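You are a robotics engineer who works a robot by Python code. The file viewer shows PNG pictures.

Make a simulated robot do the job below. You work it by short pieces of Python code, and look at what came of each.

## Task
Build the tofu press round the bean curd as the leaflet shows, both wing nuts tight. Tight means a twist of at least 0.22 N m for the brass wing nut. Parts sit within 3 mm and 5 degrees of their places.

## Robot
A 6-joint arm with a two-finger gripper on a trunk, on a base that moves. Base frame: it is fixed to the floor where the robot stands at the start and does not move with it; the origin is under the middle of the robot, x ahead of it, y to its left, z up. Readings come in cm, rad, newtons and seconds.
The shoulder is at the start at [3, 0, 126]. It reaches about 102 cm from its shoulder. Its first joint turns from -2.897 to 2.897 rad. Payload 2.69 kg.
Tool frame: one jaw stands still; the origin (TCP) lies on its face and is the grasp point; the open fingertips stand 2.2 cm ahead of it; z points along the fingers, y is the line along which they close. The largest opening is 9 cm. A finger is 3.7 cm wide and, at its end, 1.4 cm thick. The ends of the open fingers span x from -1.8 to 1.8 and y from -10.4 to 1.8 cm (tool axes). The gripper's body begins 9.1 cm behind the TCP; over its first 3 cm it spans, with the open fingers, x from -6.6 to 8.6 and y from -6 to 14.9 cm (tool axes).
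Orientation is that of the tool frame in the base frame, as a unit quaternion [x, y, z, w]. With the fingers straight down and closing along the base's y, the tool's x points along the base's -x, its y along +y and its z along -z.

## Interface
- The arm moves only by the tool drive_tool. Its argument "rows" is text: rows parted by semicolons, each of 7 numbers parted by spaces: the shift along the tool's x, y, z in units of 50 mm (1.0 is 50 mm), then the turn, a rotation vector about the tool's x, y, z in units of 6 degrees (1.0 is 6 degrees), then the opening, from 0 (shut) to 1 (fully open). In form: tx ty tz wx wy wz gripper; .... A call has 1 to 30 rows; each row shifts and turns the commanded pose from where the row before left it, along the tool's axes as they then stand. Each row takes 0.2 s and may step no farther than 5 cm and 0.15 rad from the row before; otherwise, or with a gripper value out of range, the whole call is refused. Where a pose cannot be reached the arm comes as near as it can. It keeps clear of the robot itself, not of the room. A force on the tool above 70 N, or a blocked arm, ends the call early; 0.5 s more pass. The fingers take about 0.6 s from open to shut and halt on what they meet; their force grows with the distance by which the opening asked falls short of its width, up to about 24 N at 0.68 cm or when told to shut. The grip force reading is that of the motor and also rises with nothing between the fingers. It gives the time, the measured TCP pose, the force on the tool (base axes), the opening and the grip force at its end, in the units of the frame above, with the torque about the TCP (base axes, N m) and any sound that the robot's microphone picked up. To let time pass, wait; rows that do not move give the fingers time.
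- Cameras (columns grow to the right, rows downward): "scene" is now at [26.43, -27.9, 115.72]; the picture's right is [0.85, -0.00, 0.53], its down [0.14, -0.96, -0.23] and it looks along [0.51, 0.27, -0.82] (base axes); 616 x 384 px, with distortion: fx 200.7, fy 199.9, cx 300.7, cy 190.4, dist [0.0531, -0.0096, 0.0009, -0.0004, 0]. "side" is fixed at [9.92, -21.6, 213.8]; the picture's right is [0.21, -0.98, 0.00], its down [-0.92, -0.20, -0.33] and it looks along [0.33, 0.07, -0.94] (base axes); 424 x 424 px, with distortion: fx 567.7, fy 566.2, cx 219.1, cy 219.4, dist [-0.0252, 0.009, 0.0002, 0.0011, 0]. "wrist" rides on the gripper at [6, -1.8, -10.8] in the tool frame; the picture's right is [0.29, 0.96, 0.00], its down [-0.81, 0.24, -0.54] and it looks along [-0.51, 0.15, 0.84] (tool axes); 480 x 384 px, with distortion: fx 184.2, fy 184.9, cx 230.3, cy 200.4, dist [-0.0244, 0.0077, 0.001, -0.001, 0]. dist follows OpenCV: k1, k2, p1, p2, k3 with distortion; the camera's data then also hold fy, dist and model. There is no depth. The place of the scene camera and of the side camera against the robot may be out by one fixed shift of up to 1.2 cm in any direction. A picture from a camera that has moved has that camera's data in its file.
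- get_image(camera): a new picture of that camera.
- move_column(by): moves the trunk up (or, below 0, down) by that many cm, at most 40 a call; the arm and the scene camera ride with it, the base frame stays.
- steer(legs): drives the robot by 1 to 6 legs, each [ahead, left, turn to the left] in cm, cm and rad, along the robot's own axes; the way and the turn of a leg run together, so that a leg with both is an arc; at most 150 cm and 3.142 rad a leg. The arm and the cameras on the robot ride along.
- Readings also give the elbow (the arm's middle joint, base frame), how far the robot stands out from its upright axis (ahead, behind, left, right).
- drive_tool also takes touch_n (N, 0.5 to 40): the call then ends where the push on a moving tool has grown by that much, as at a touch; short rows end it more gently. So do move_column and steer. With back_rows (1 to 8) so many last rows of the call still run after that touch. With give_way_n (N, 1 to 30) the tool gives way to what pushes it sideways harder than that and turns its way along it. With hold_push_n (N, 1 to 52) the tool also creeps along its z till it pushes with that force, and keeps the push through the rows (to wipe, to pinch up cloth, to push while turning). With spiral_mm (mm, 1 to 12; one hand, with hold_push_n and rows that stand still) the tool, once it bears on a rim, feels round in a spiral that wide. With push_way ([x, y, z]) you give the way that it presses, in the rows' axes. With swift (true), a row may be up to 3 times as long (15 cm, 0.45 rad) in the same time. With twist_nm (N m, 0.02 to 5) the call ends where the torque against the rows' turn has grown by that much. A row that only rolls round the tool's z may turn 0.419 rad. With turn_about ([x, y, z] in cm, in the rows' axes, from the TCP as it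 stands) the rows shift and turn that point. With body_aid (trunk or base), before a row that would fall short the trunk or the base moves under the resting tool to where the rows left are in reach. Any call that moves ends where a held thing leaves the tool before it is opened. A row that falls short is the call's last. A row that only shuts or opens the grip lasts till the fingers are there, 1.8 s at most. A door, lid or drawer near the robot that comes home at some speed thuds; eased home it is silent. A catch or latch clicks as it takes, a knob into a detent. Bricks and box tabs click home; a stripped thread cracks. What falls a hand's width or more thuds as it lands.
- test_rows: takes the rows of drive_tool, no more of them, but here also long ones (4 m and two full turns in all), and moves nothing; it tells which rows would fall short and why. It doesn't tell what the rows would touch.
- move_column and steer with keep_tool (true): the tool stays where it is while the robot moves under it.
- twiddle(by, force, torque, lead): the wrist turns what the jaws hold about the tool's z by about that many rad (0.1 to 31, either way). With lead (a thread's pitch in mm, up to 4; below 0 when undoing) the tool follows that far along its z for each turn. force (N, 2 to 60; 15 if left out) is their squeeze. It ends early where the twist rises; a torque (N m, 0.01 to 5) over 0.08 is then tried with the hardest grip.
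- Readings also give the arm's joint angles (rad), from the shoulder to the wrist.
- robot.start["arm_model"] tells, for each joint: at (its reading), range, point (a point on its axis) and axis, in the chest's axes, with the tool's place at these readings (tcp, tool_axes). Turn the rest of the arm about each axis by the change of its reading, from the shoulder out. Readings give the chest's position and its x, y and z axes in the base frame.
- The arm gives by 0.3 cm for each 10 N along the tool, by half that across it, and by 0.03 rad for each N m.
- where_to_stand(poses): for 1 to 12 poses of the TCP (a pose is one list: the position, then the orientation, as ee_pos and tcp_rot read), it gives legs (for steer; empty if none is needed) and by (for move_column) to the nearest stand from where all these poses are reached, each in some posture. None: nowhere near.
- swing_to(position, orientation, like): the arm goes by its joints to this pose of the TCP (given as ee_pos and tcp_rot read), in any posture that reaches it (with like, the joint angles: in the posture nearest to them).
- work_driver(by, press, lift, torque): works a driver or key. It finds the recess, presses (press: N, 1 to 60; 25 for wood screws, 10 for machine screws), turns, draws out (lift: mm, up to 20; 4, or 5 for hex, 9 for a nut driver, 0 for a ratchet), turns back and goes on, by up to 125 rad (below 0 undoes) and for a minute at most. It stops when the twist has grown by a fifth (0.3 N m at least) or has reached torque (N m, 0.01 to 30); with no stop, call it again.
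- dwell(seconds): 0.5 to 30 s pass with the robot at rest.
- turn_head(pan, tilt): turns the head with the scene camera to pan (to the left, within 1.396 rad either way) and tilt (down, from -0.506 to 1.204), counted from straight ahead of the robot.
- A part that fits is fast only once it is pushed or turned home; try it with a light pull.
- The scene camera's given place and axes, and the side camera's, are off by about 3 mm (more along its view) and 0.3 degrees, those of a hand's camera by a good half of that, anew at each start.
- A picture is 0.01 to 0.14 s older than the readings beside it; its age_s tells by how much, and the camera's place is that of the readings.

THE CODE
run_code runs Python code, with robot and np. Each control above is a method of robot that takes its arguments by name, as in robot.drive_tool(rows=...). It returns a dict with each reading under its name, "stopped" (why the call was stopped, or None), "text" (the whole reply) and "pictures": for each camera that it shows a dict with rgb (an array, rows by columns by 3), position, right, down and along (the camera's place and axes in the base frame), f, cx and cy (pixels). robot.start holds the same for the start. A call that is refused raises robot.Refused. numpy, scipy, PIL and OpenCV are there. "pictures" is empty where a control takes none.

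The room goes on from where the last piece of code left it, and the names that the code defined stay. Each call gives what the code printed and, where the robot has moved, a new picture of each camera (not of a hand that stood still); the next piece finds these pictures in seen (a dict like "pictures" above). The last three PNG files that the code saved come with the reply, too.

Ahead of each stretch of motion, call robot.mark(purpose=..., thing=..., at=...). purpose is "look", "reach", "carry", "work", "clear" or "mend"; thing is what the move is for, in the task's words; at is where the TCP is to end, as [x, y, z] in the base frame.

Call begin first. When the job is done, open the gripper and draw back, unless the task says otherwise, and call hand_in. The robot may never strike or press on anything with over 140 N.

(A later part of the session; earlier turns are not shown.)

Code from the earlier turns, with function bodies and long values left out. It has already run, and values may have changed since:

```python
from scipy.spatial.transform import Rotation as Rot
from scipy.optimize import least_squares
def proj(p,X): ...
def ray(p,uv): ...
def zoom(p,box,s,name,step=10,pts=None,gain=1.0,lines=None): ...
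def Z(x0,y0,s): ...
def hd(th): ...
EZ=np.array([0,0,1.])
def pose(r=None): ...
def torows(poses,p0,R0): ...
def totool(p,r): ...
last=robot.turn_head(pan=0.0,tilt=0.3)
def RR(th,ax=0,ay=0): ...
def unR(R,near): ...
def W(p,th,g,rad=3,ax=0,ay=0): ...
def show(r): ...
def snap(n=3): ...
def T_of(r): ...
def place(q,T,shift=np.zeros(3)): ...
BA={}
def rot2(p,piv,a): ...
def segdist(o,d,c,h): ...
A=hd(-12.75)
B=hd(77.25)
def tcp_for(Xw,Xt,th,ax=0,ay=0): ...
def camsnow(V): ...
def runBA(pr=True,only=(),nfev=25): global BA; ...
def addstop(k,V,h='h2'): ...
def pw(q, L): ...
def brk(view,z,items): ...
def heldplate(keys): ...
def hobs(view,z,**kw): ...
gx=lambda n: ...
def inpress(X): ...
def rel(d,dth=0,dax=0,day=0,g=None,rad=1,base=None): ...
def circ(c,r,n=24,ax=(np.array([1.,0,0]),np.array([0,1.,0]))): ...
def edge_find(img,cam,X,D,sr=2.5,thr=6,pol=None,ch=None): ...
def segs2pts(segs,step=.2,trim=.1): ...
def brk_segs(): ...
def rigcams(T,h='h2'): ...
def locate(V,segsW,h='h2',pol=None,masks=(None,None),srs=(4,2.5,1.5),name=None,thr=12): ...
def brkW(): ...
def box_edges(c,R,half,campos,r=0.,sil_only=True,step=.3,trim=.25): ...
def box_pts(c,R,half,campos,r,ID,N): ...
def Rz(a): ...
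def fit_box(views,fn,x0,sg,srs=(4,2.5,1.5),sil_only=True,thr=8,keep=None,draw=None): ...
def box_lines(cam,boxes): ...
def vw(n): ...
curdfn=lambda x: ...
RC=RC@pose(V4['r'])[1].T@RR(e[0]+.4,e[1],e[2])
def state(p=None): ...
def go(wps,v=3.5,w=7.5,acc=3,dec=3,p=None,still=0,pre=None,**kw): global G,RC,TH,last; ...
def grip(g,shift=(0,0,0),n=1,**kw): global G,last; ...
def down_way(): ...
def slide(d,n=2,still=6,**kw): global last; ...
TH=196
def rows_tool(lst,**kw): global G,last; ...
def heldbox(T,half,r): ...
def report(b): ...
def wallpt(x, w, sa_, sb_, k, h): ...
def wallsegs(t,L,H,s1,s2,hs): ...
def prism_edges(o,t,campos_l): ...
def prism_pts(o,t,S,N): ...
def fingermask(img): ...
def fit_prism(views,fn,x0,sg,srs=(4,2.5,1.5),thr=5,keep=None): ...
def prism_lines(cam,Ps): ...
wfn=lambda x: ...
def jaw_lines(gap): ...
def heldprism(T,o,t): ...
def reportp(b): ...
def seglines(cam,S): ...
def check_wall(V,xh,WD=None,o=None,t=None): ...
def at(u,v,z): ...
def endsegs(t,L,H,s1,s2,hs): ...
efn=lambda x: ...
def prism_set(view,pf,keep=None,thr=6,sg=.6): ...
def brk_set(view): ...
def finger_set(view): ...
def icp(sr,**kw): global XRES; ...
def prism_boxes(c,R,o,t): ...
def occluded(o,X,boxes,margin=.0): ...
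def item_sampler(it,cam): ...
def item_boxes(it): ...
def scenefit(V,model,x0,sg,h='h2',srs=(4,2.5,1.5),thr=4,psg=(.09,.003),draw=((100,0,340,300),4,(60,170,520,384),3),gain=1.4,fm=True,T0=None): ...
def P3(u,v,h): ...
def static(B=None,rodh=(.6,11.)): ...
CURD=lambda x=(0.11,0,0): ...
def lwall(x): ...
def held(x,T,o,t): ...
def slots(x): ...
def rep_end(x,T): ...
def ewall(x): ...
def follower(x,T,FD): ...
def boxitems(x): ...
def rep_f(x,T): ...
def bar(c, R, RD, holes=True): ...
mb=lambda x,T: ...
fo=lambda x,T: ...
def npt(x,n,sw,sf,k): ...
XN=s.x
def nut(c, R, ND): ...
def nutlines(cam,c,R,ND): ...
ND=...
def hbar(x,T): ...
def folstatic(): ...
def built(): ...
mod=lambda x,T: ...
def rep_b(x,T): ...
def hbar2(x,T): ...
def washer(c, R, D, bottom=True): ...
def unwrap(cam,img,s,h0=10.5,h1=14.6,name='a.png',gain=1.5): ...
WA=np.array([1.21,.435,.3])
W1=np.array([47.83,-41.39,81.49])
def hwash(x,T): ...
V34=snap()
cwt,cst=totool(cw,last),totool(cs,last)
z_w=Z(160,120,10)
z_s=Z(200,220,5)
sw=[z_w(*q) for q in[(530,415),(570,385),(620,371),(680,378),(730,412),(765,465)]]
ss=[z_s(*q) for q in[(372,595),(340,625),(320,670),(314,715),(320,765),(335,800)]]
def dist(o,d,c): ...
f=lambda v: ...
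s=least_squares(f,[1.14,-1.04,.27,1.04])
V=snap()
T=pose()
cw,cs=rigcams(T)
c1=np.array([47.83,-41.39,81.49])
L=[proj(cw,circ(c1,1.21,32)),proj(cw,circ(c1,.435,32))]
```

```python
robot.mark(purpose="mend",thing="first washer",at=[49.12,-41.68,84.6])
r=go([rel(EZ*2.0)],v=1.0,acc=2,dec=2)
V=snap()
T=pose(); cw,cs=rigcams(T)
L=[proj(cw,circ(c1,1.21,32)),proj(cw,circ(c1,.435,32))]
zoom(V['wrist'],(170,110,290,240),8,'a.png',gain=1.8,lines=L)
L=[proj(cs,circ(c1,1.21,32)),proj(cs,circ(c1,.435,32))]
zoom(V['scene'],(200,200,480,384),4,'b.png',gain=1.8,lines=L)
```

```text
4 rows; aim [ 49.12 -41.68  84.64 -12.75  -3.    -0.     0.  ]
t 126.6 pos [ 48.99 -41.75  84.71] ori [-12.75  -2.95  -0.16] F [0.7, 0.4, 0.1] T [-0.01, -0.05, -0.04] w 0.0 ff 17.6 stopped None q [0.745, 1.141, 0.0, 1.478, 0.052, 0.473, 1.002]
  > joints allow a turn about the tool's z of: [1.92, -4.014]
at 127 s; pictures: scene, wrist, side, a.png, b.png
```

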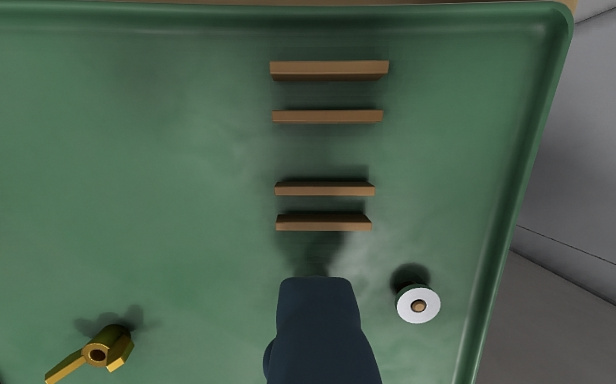

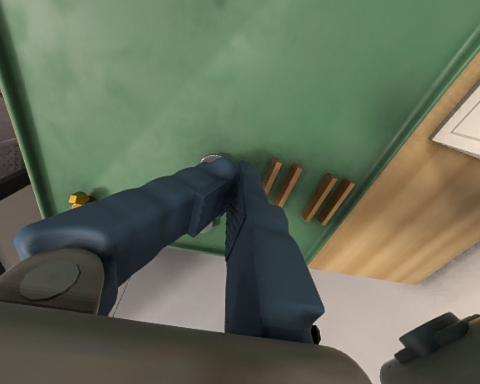

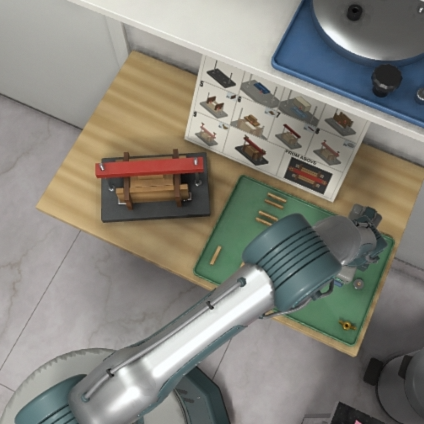

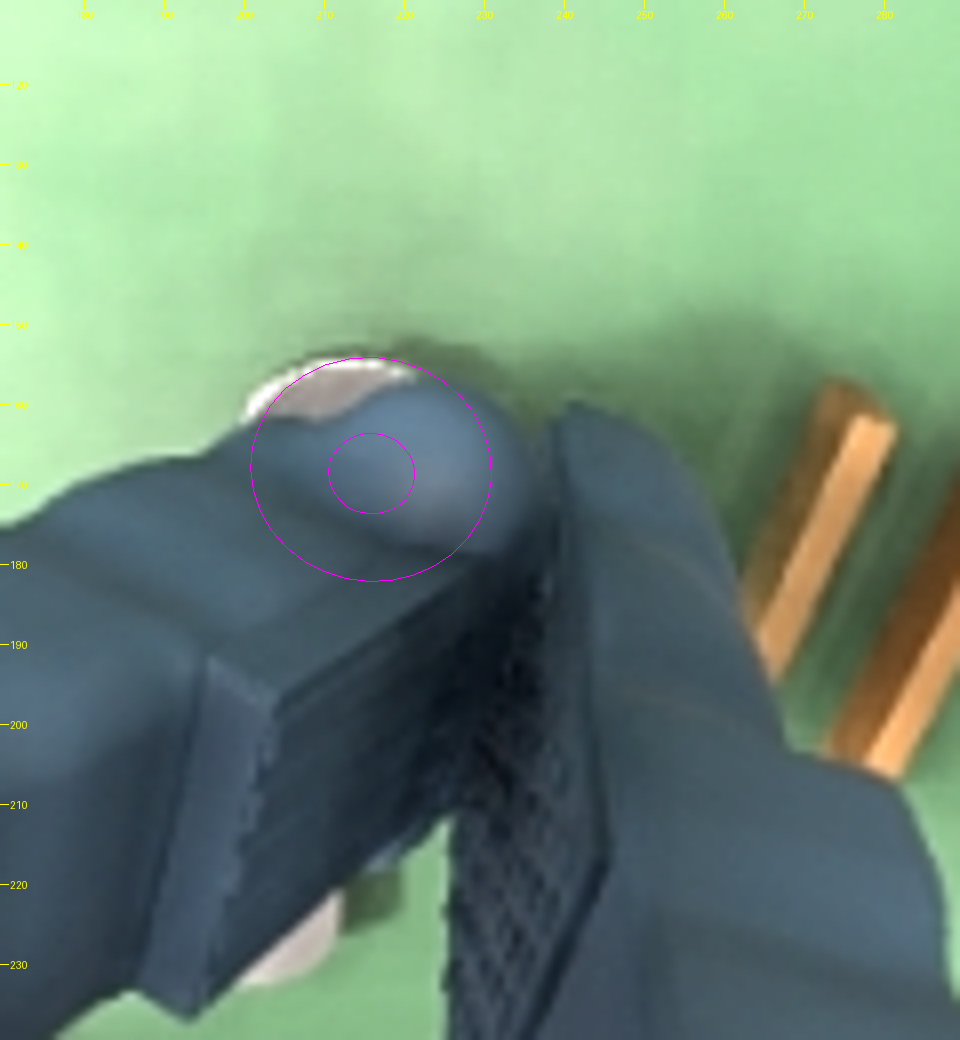

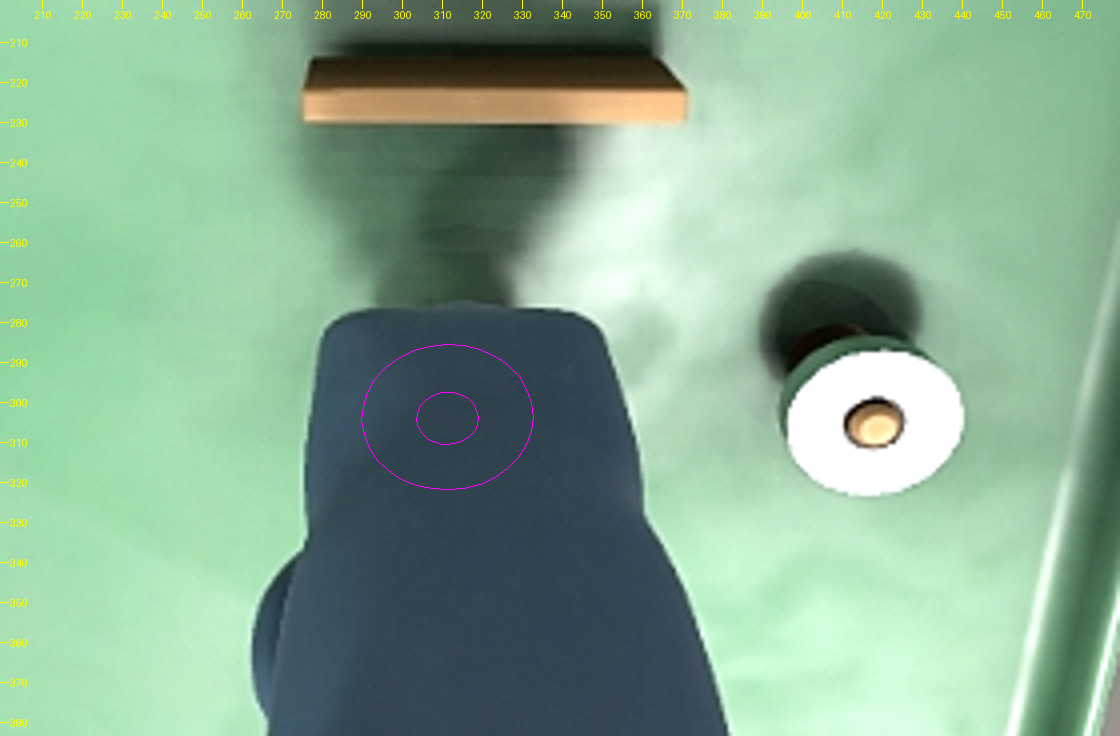

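```python
PHI=-13.
th=-12.75
# washer top centre in the tool frame at the final approach pose
ph=np.radians(-PHI)
# fixed tip (0,0,2.2) 0.1 above floor, horizontal clearance of rim to the pad 0.18
def grasp_tcp(c,th,phi,clear=.18,tiph=.1,rw=1.21,floor=80.4):
    ph=np.radians(-phi); hy=hd(th)
    zt=2.2-(c[2]-floor-tiph)/np.cos(ph)   # tool z of the pad at washer-top level
    Xw=c+hy*(rw+clear)
    return tcp_for(Xw,(0,-.05,zt),th,phi),zt
pg,zt=grasp_tcp(c1,th,PHI); print(pg,zt)
ph_=pg+EZ*2.2
robot.mark(purpose="mend",thing="first washer",at=[float(x) for x in pg])
r=go([W(ph_,th,3.1,ax=PHI)],v=1.5,w=4,acc=2,dec=2,still=1)
V=snap()
T=pose(); cw,cs=rigcams(T)
L=[proj(cw,circ(c1,1.21,32)),proj(cw,circ(c1,.435,32))]+jaw_lines(r['grip_width'])
zoom(V['wrist'],(130,110,290,260),7,'a.png',gain=1.8,lines=L)
zoom(V['wrist'],(130,110,290,260),7,'c.png',gain=2.4)
L=[proj(cs,circ(c1,1.21,32)),proj(cs,circ(c1,.435,32))]
zoom(V['scene'],(200,200,480,384),4,'b.png',gain=1.8,lines=L)
```

```text
[ 48.97347738 -41.64874252  82.6548617 ] 1.1839589332845535
6 rows; aim [ 48.97 -41.65  84.85 -12.75 -13.     0.     3.1 ]
t 127.9 pos [ 48.99 -41.62  84.96] ori [-12.82 -12.75  -0.04] F [0.2, 0.7, 0.0] T [0.01, -0.02, 0.0] w 3.08 ff 0.1 stopped None q [0.782, 1.101, 0.0, 1.614, 0.469, 0.26, 0.567]
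  > joints allow a turn about the tool's z of: [2.443, -3.491]
jaw centre -4.119483963679135 1.0126783367573786
at 128 s; pictures: scene, wrist, side, a.png, c.png, b.png
```

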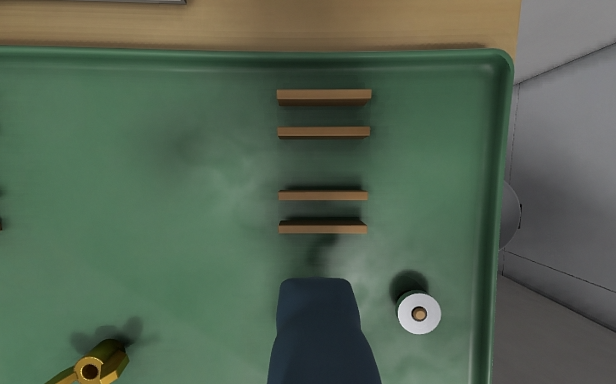

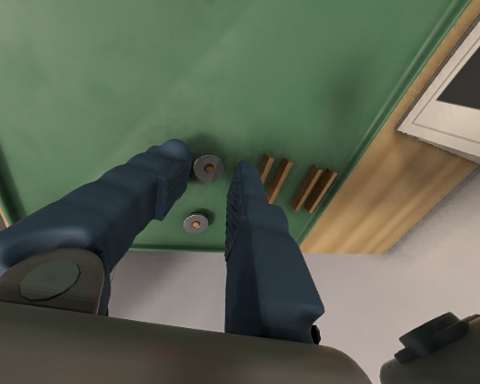

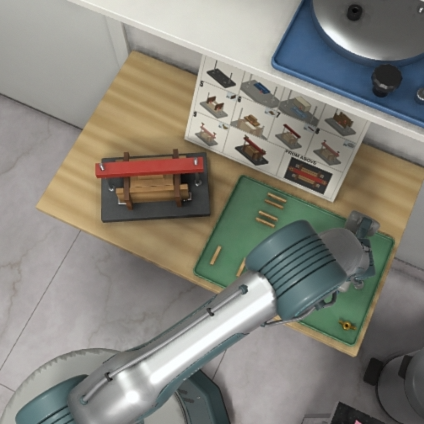

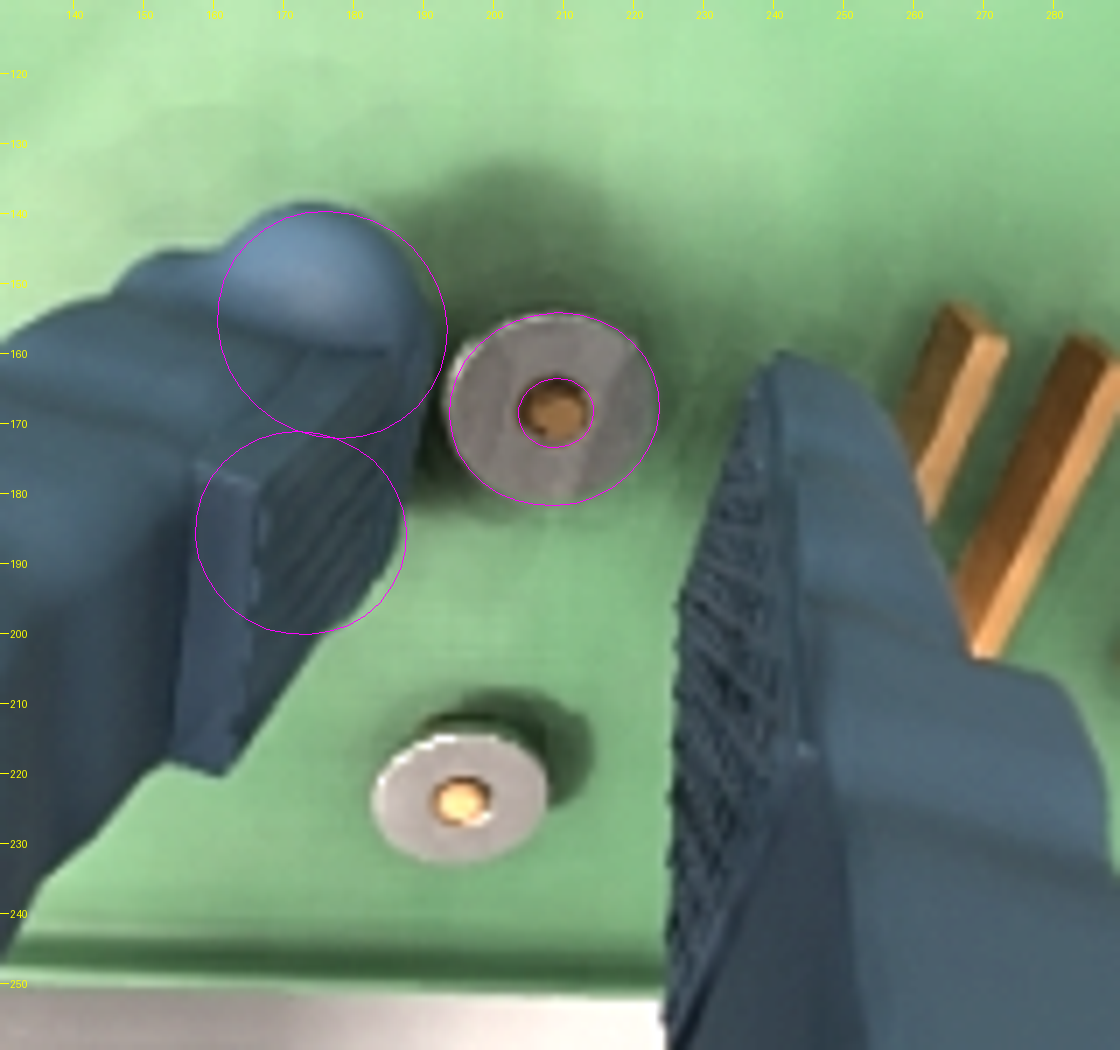

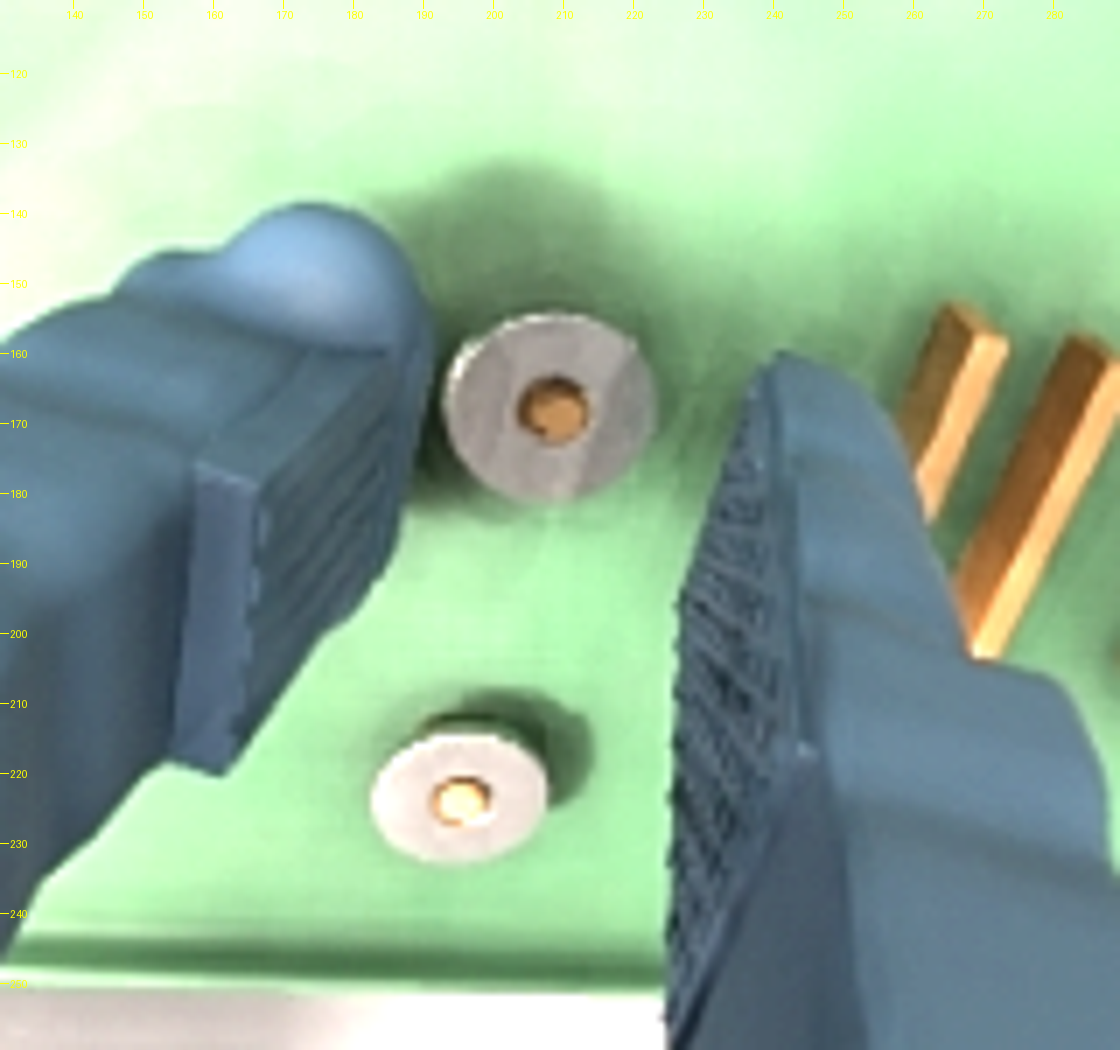

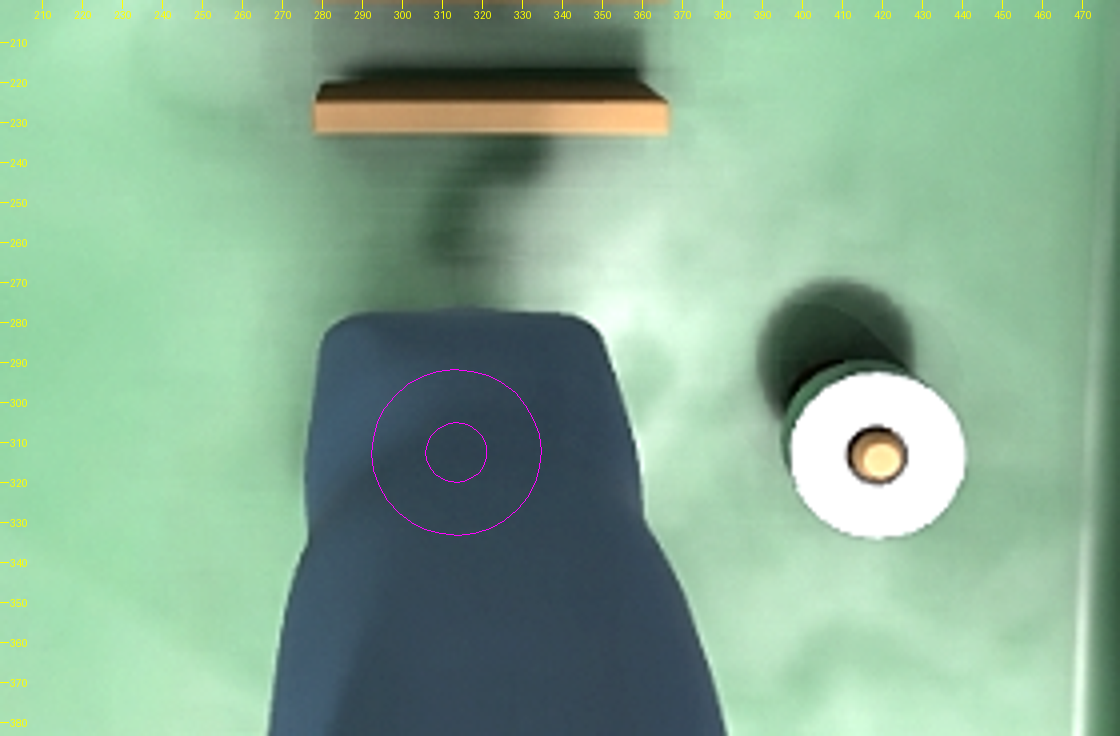

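```python
c2=np.array([46.48,-47.28,81.49])
def Rz(d): return Rot.from_rotvec([0,0,np.radians(d)]).as_matrix()
n1=np.array([XN[0],XN[1],XN[6]]); n2=np.array([XN[3],XN[4],XN[6]])
def mod(x,T):
    return washer(c1+np.r_[x[:2],0],np.eye(3),WA)+washer(c2,np.eye(3),WA)+nut(n1,Rz(XN[2]),ND)
T,x=scenefit(V,mod,[0,0],[.05,.05],srs=(3,2,1.2),draw=((130,110,290,260),6,(40,250,480,384),3))
cc=c1+np.r_[x[:2],0]
print('washer in tool',T[1].T@(cc-T[0]), unR(T[1],TH))
pg,zt=grasp_tcp(cc,th,PHI); dl=pg-T[0]; print('dl',dl,dl@A,dl@B)
```

```text
pose d [-0.001 -0.069  0.011 -0.005  0.001 -0.008] x [-0.034 -0.048] n 213 med 0.21
washer in tool [-0.01044492 -1.95637851  3.12665294] [-13.22834409 -12.74591288  -0.31932177]
dl [-0.04916875 -0.00811062 -2.31626792] -0.04616636885061032 -0.018762050911997112
at 128 s; pictures: a.png, b.png
```

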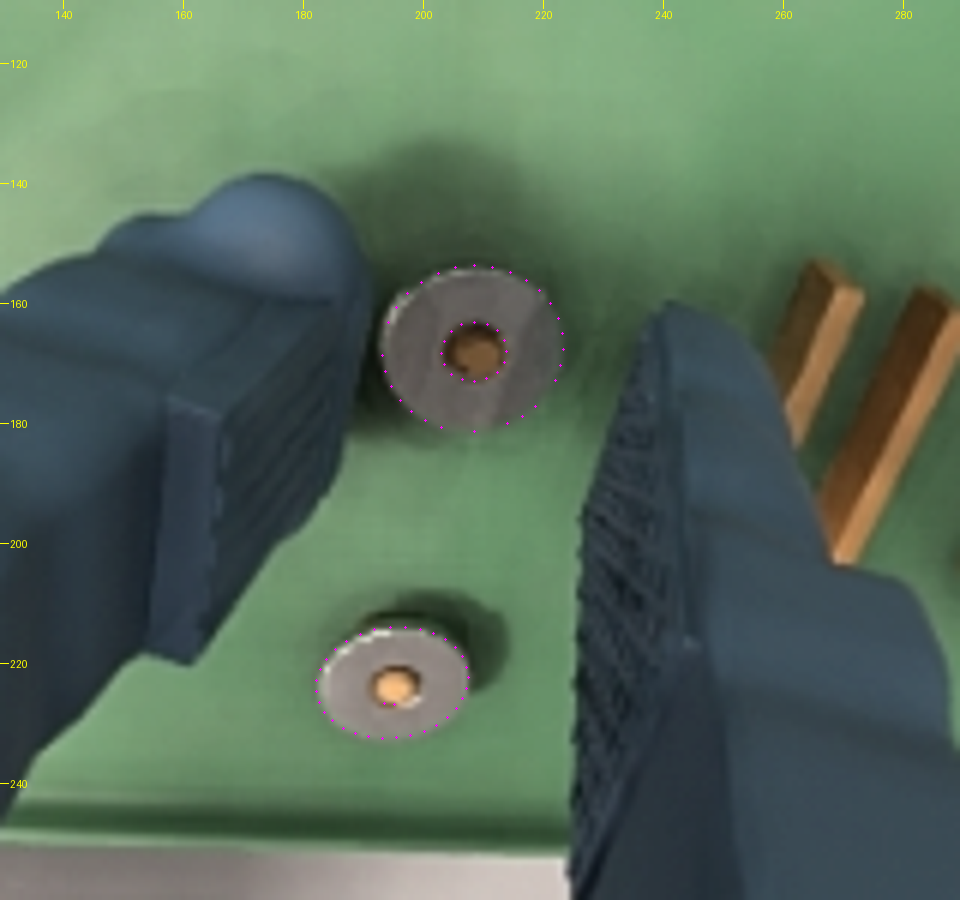

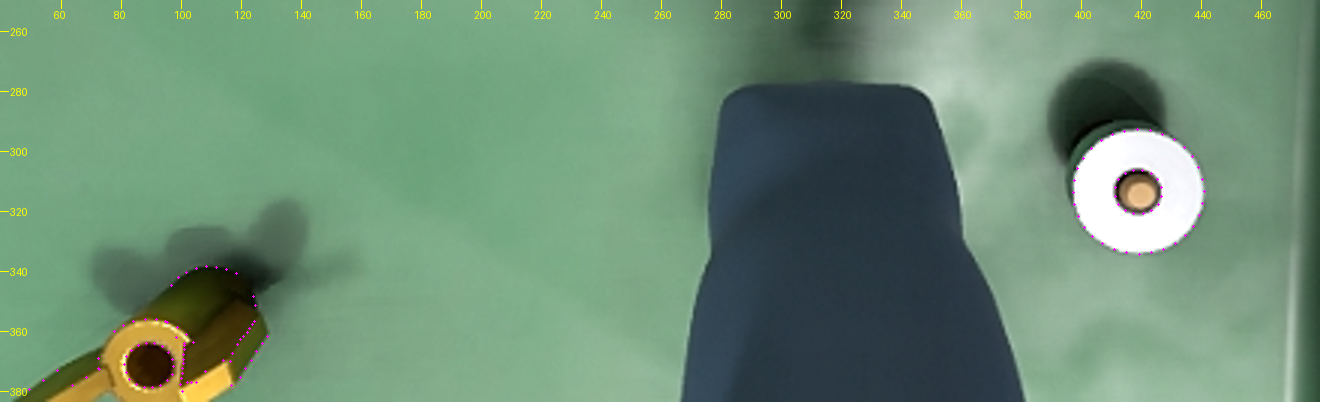

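```python
r=go([rel(dl+EZ*1.2,rad=.1),rel(dl)],v=.35,acc=1,dec=2,touch_n=2.5)
V=snap()
T,x=scenefit(V,mod,x,[.05,.05],srs=(3,2,1.2),draw=((130,110,290,260),6,(40,250,480,384),3))
cc=c1+np.r_[x[:2],0]
print('washer in tool',T[1].T@(cc-T[0]), unR(T[1],TH),'tip h',(T[0]+T[1]@[0,0,2.2])[2]-80.4)
```

```text
8 rows; aim [ 48.94 -41.63  82.64 -12.75 -13.     0.     3.1 ]
t 130.0 pos [ 49.01 -41.55  83.1 ] ori [-12.66 -12.75  -0.06] F [0.4, 0.0, 0.1] T [0.0, -0.03, 0.01] w 3.08 ff 0.1 stopped stopped in row 8: the force on the tool changed by as much as was asked; the commanded pose now lies on the row's line, as far along as the tool got q [0.78, 1.141, 0.0, 1.59, 0.497, 0.246, 0.541]
  > joints allow a turn about the tool's z of: [2.443, -3.491]
  > stopped in row 8: the force on the tool changed by as much as was asked; the commanded pose now lies on the row's line, as far along as the tool got
pose d [-0.038 -0.106  0.042 -0.001  0.001 -0.   ] x [-0.095 -0.045] n 141 med 0.2
washer in tool [-0.05191201 -1.58895051  1.33482816] [-12.66137957 -12.71872632  -0.13854193] tip h 0.5957662031949269
at 130 s; pictures: scene, wrist, side, a.png, b.png
```

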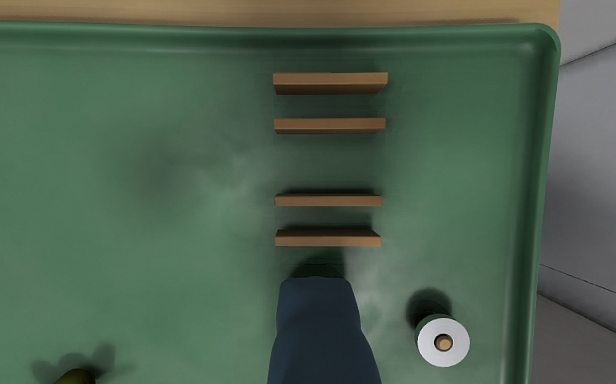

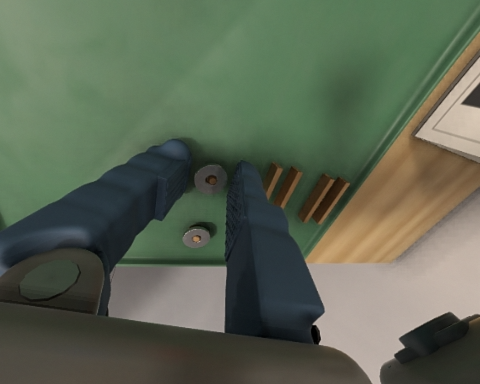

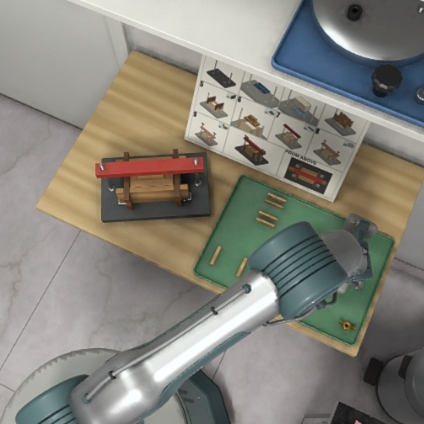

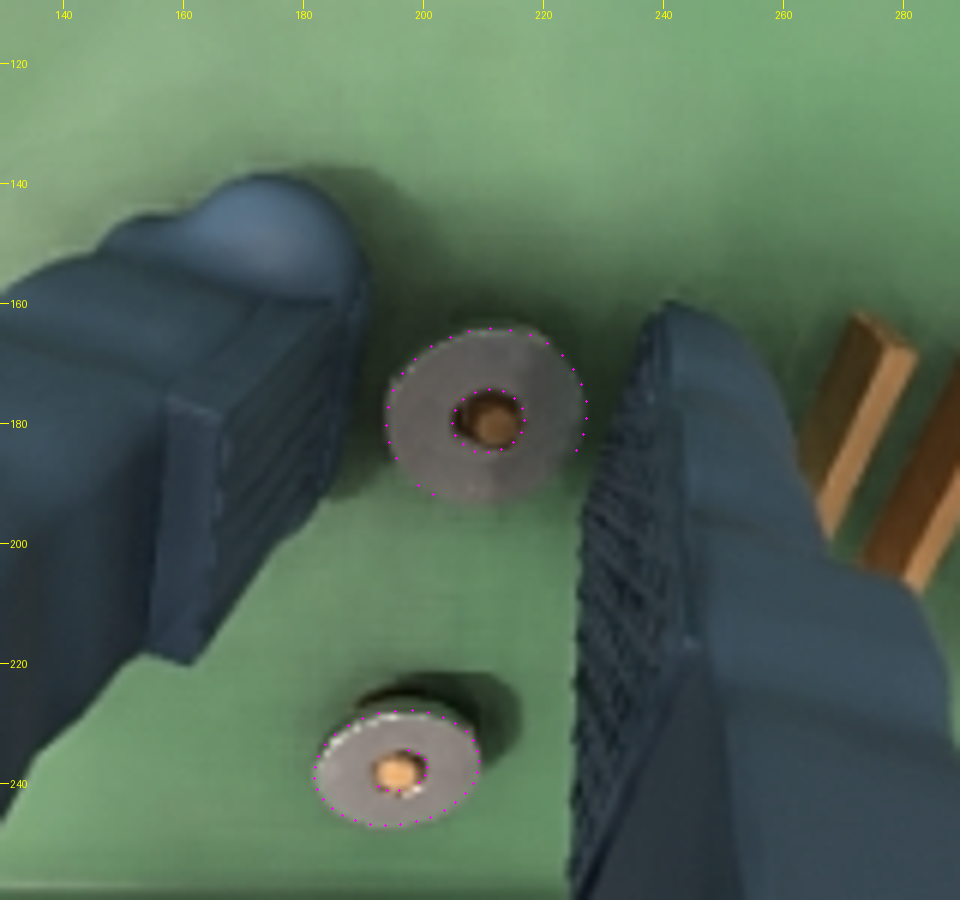

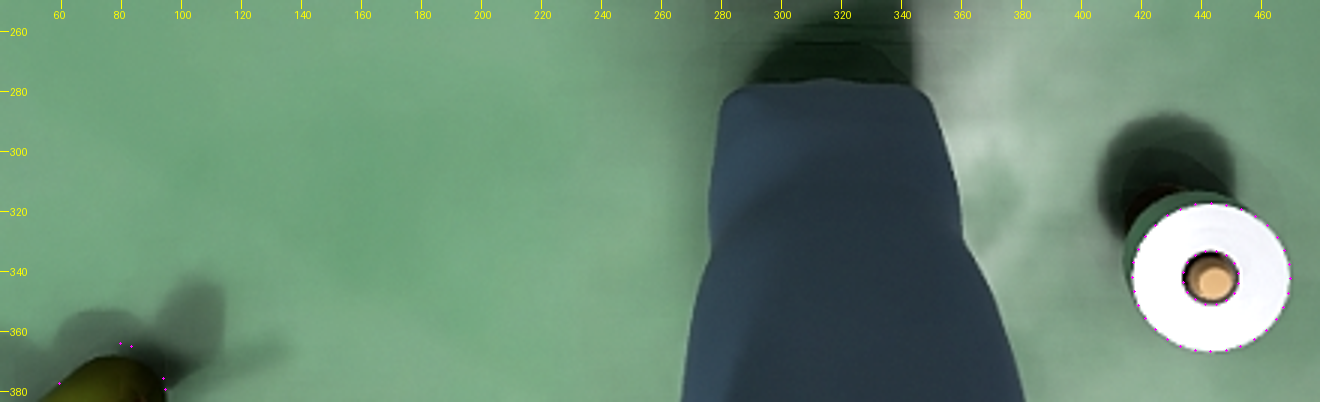

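```python
CR=.92; CPIV=np.array([-4.764,-8.5]); CRJ=9.46
def caps(g):
    yc=-(g+CR+.05); return np.array([0,yc,CPIV[1]+np.sqrt(CRJ**2-(yc-CPIV[0])**2)])
def capdepth(g,phi):
    c=caps(g); ph=np.radians(-phi); return c[2]*np.cos(ph)-c[1]*np.sin(ph)+CR
PHI=-9.5
tiph=capdepth(2.72,PHI)-2.2*np.cos(np.radians(PHI))
pg,zt=grasp_tcp(cc,th,PHI,clear=.10,tiph=tiph); dl=pg-T[0]; print(tiph,zt,'dl',dl,dl@A,dl@B)
p0=pose()[0]
poses=[(p0+dl*k,RR(th,-13+(PHI+13)*k),2.72) for k in (.35,.75,1,1)]
last=robot.drive_tool(rows=torows(poses,p0,RC)); RC=poses[-1][1]; G=2.72; show(last)
V=snap()
T,x=scenefit(V,mod,x,[.05,.05],srs=(3,2,1.2),draw=((130,110,290,260),6,(40,250,480,384),3))
cc=c1+np.r_[x[:2],0]
print('washer in tool',T[1].T@(cc-T[0]), unR(T[1],TH),'tip h',(T[0]+T[1]@[0,0,2.2])[2]-80.4,'caps h',(T[0]+T[1]@caps(2.7))[2]-80.4)
```

```text
0.24570665387113033 1.3439666717095562 dl [-0.12827396 -0.02990822 -0.31799027] -0.11851035343197436 -0.05748048756406225
t 130.8 pos [ 48.9  -41.73  82.7 ] ori [-12.72  -9.3    0.06] F [-0.6, -0.6, 0.6] T [0.01, 0.04, 0.0] w 2.67 ff 0.0 stopped None q [0.771, 1.157, 0.0, 1.545, 0.288, 0.309, 0.752]
  > joints allow a turn about the tool's z of: [2.269, -3.665]
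pose d [-0.065 -0.027  0.084 -0.002  0.001 -0.001] x [-0.102 -0.052] n 133 med 0.19
washer in tool [ 0.06462687 -1.34217634  1.09232277] [-12.73729342  -9.26974936  -0.04603428] tip h 0.21304154534934128 caps h 0.9083159311088167
at 131 s; pictures: scene, wrist, side, a.png, b.png
```

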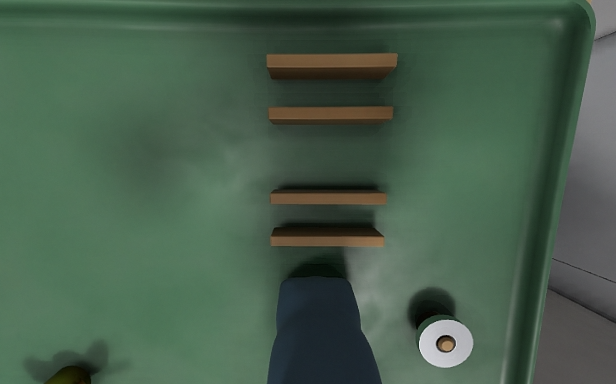

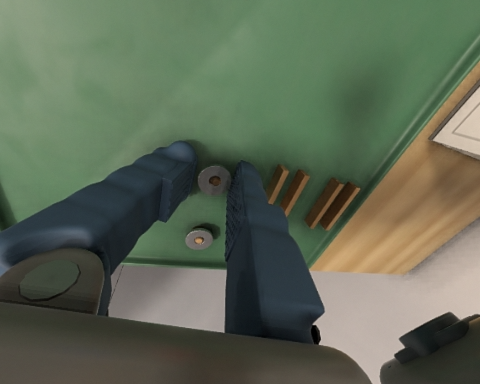

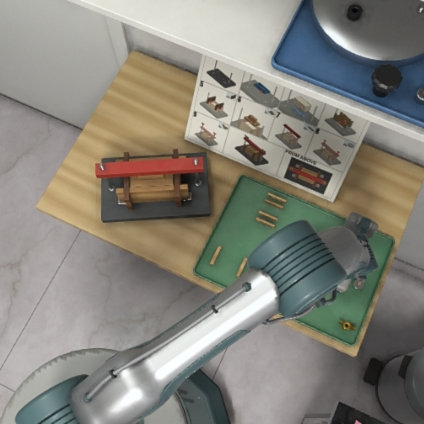

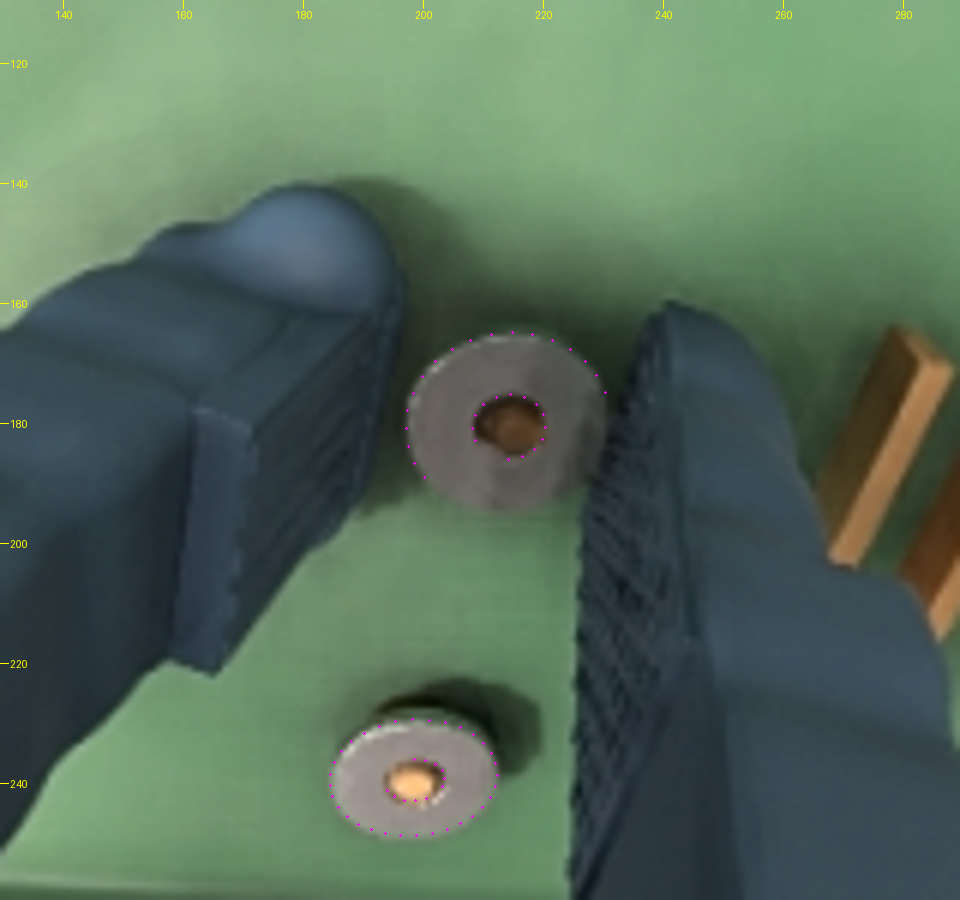

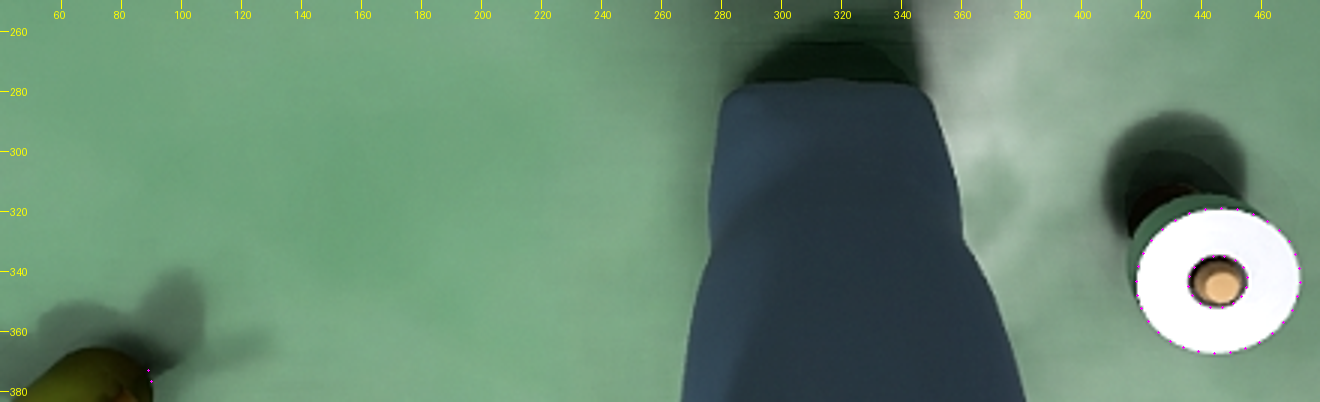

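```python
s=RC.T@(-EZ*.1)
r=rows_tool([(s,2.3),((0,0,0),1.9),((0,0,0),1.9)])
V=snap()
zoom(V['wrist'],(150,120,270,250),8,'a.png',gain=2.0)
```

```text
t 136.3 pos [ 48.84 -41.62  82.63] ori [-12.63  -9.23  -0.04] F [-0.6, -0.7, 2.5] T [-0.03, 0.0, 0.0] w 1.88 ff 0.0 stopped None q [0.77, 1.157, 0.0, 1.545, 0.284, 0.309, 0.756]
  > mean force: [-0.24, -0.81, 1.77]
  > joints allow a turn about the tool's z of: [2.269, -3.665]
at 136 s; pictures: scene, wrist, side, a.png
```

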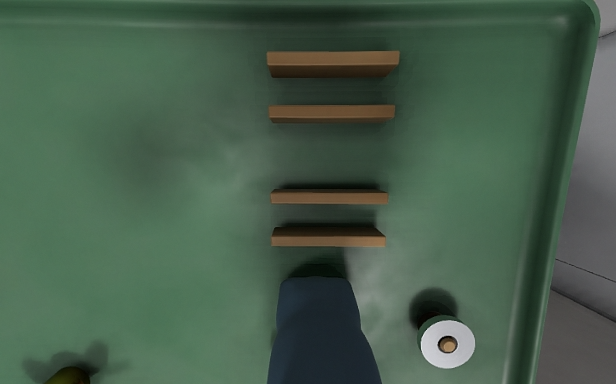

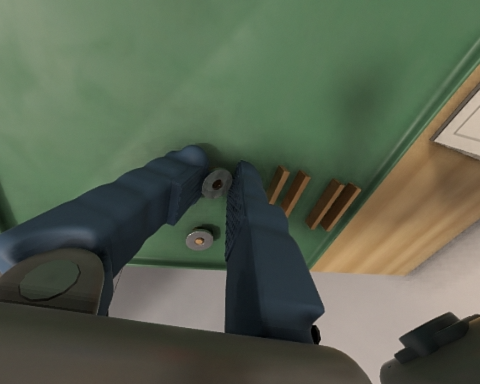

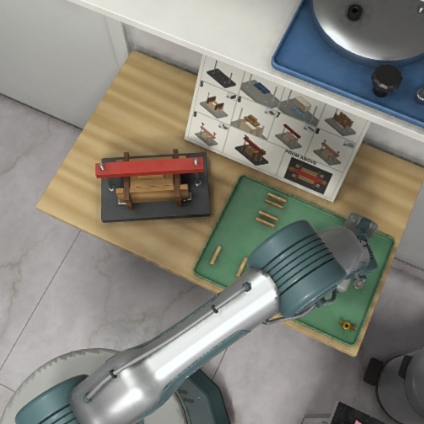

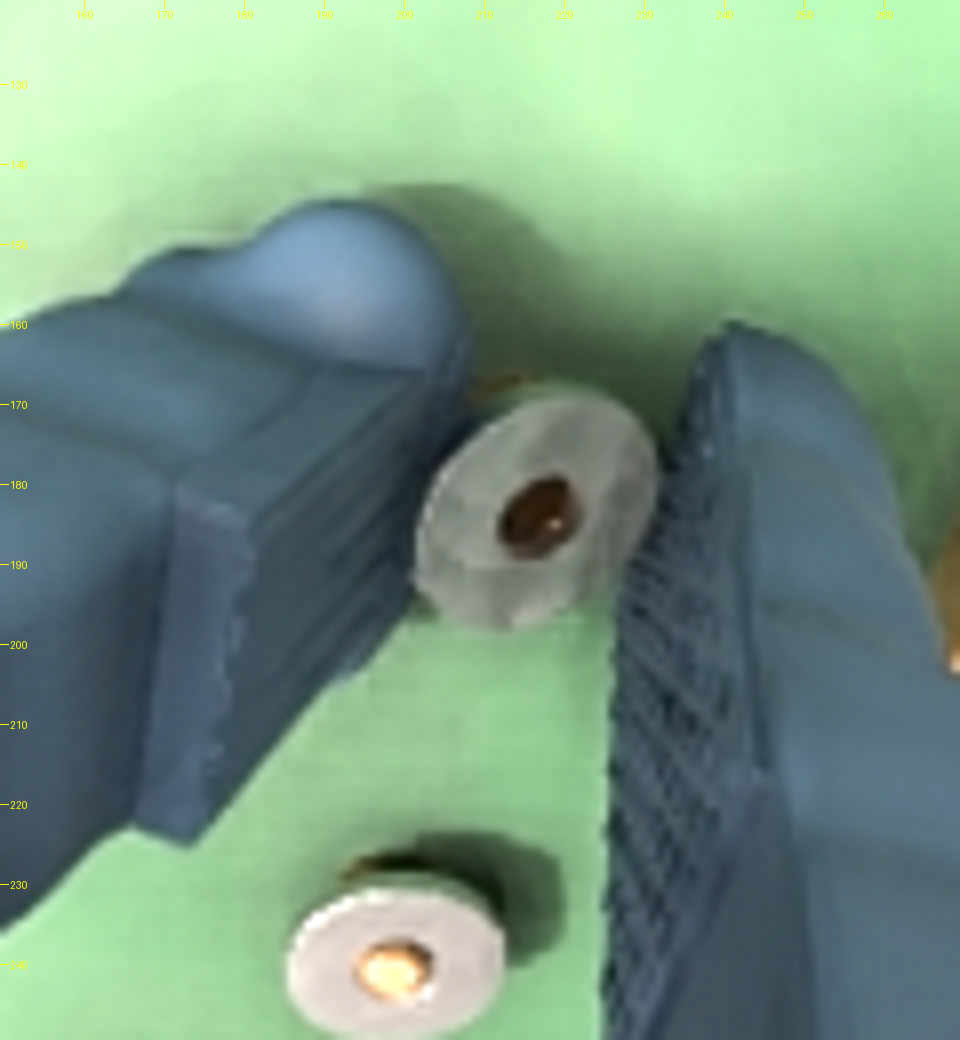

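```python
M=BA['M']['wrist']
pts=np.array([(201.3,190),(202,184),(204.5,178.5),(209,173),(214,170),(220,168.7),(226,170.3),(230,174.5),(231.6,179.5),(230,186),(226,191.7),(220,196),(213,198),(207,197.3),(203,194.5)])
hp=np.array([(211.8,185),(214,181),(219,178.8),(222,182),(220.5,186.5),(216,189.3)])
def wc(x,r,n=180):
    Rw=Rot.from_rotvec(np.radians([x[3],x[4],0])).as_matrix()
    return circ(x[:3],r,n,(Rw[:,0],Rw[:,1]))
def res(x):
    o=[]
    for P,r in((pts,1.21),(hp,.435)):
        Q=proj(M,wc(x,r,720)); o+=[np.min(np.linalg.norm(Q-p,axis=1)) for p in P]
    return np.array(o)
for a0 in(-30,10,40):
    s=least_squares(res,[0,-1.1,.6,a0,0],x_scale=[.1,.1,.1,3,3],diff_step=None); print(np.round(s.x,2),np.round(np.sqrt(np.mean(s.fun**2)),2))
xw=s.x
zoom(V['wrist'],(180,140,250,215),14,'a.png',gain=2.0,lines=[proj(M,wc(xw,1.21)),proj(M,wc(xw,.435))],pts=pts)
X=wc(xw,1.21); print(X[np.argmin(X[:,1])],X[np.argmax(X[:,1])],caps(1.88))
print(last['text'])
```

```text
[ -0.13  -1.17   1.16 -42.23 -45.6 ] 0.55
[-0.13 -1.11  1.06 31.31 -1.84] 0.22
[-0.13 -1.11  1.06 31.31 -1.84] 0.22
[-0.11959384 -2.14191304  0.42732912] [-0.1403179  -0.07439175  1.68483706] [ 0.         -2.85        0.76435125]
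t: 136.3
ee_pos: [48.84, -41.62, 82.63]
tcp_rot: [0.778, 0.623, 0.05, 0.063]
force: [-0.6, -0.7, 2.5]
mean force: [-0.24, -0.81, 1.77]
ft_torque: [-0.03, 0.0, 0.0]
grip_width: 1.88
finger_force: 0.0
joint angles: [0.77, 1.157, 0.0, 1.545, 0.284, 0.309, 0.756]
elbow: [31.05, -27.15, 138.72]
joints allow a turn about the tool's z of: [2.269, -3.665]
trunk travel left (down, up): [-32.9, 21.1]
robot x, y, heading: [-0.08, 0.03, 0.002]
stands out: [59.1, 27.0, 27.0, 48.2]
chest position: [0.35, -0.29, 126.01]
chest axes: [[1.0, 0.0, -0.0028], [0.0, 1.0, 0.0024], [0.0028, -0.0024, 1.0]]
head pan, tilt: [-0.002, 0.302]
at 136 s; pictures: a.png
```

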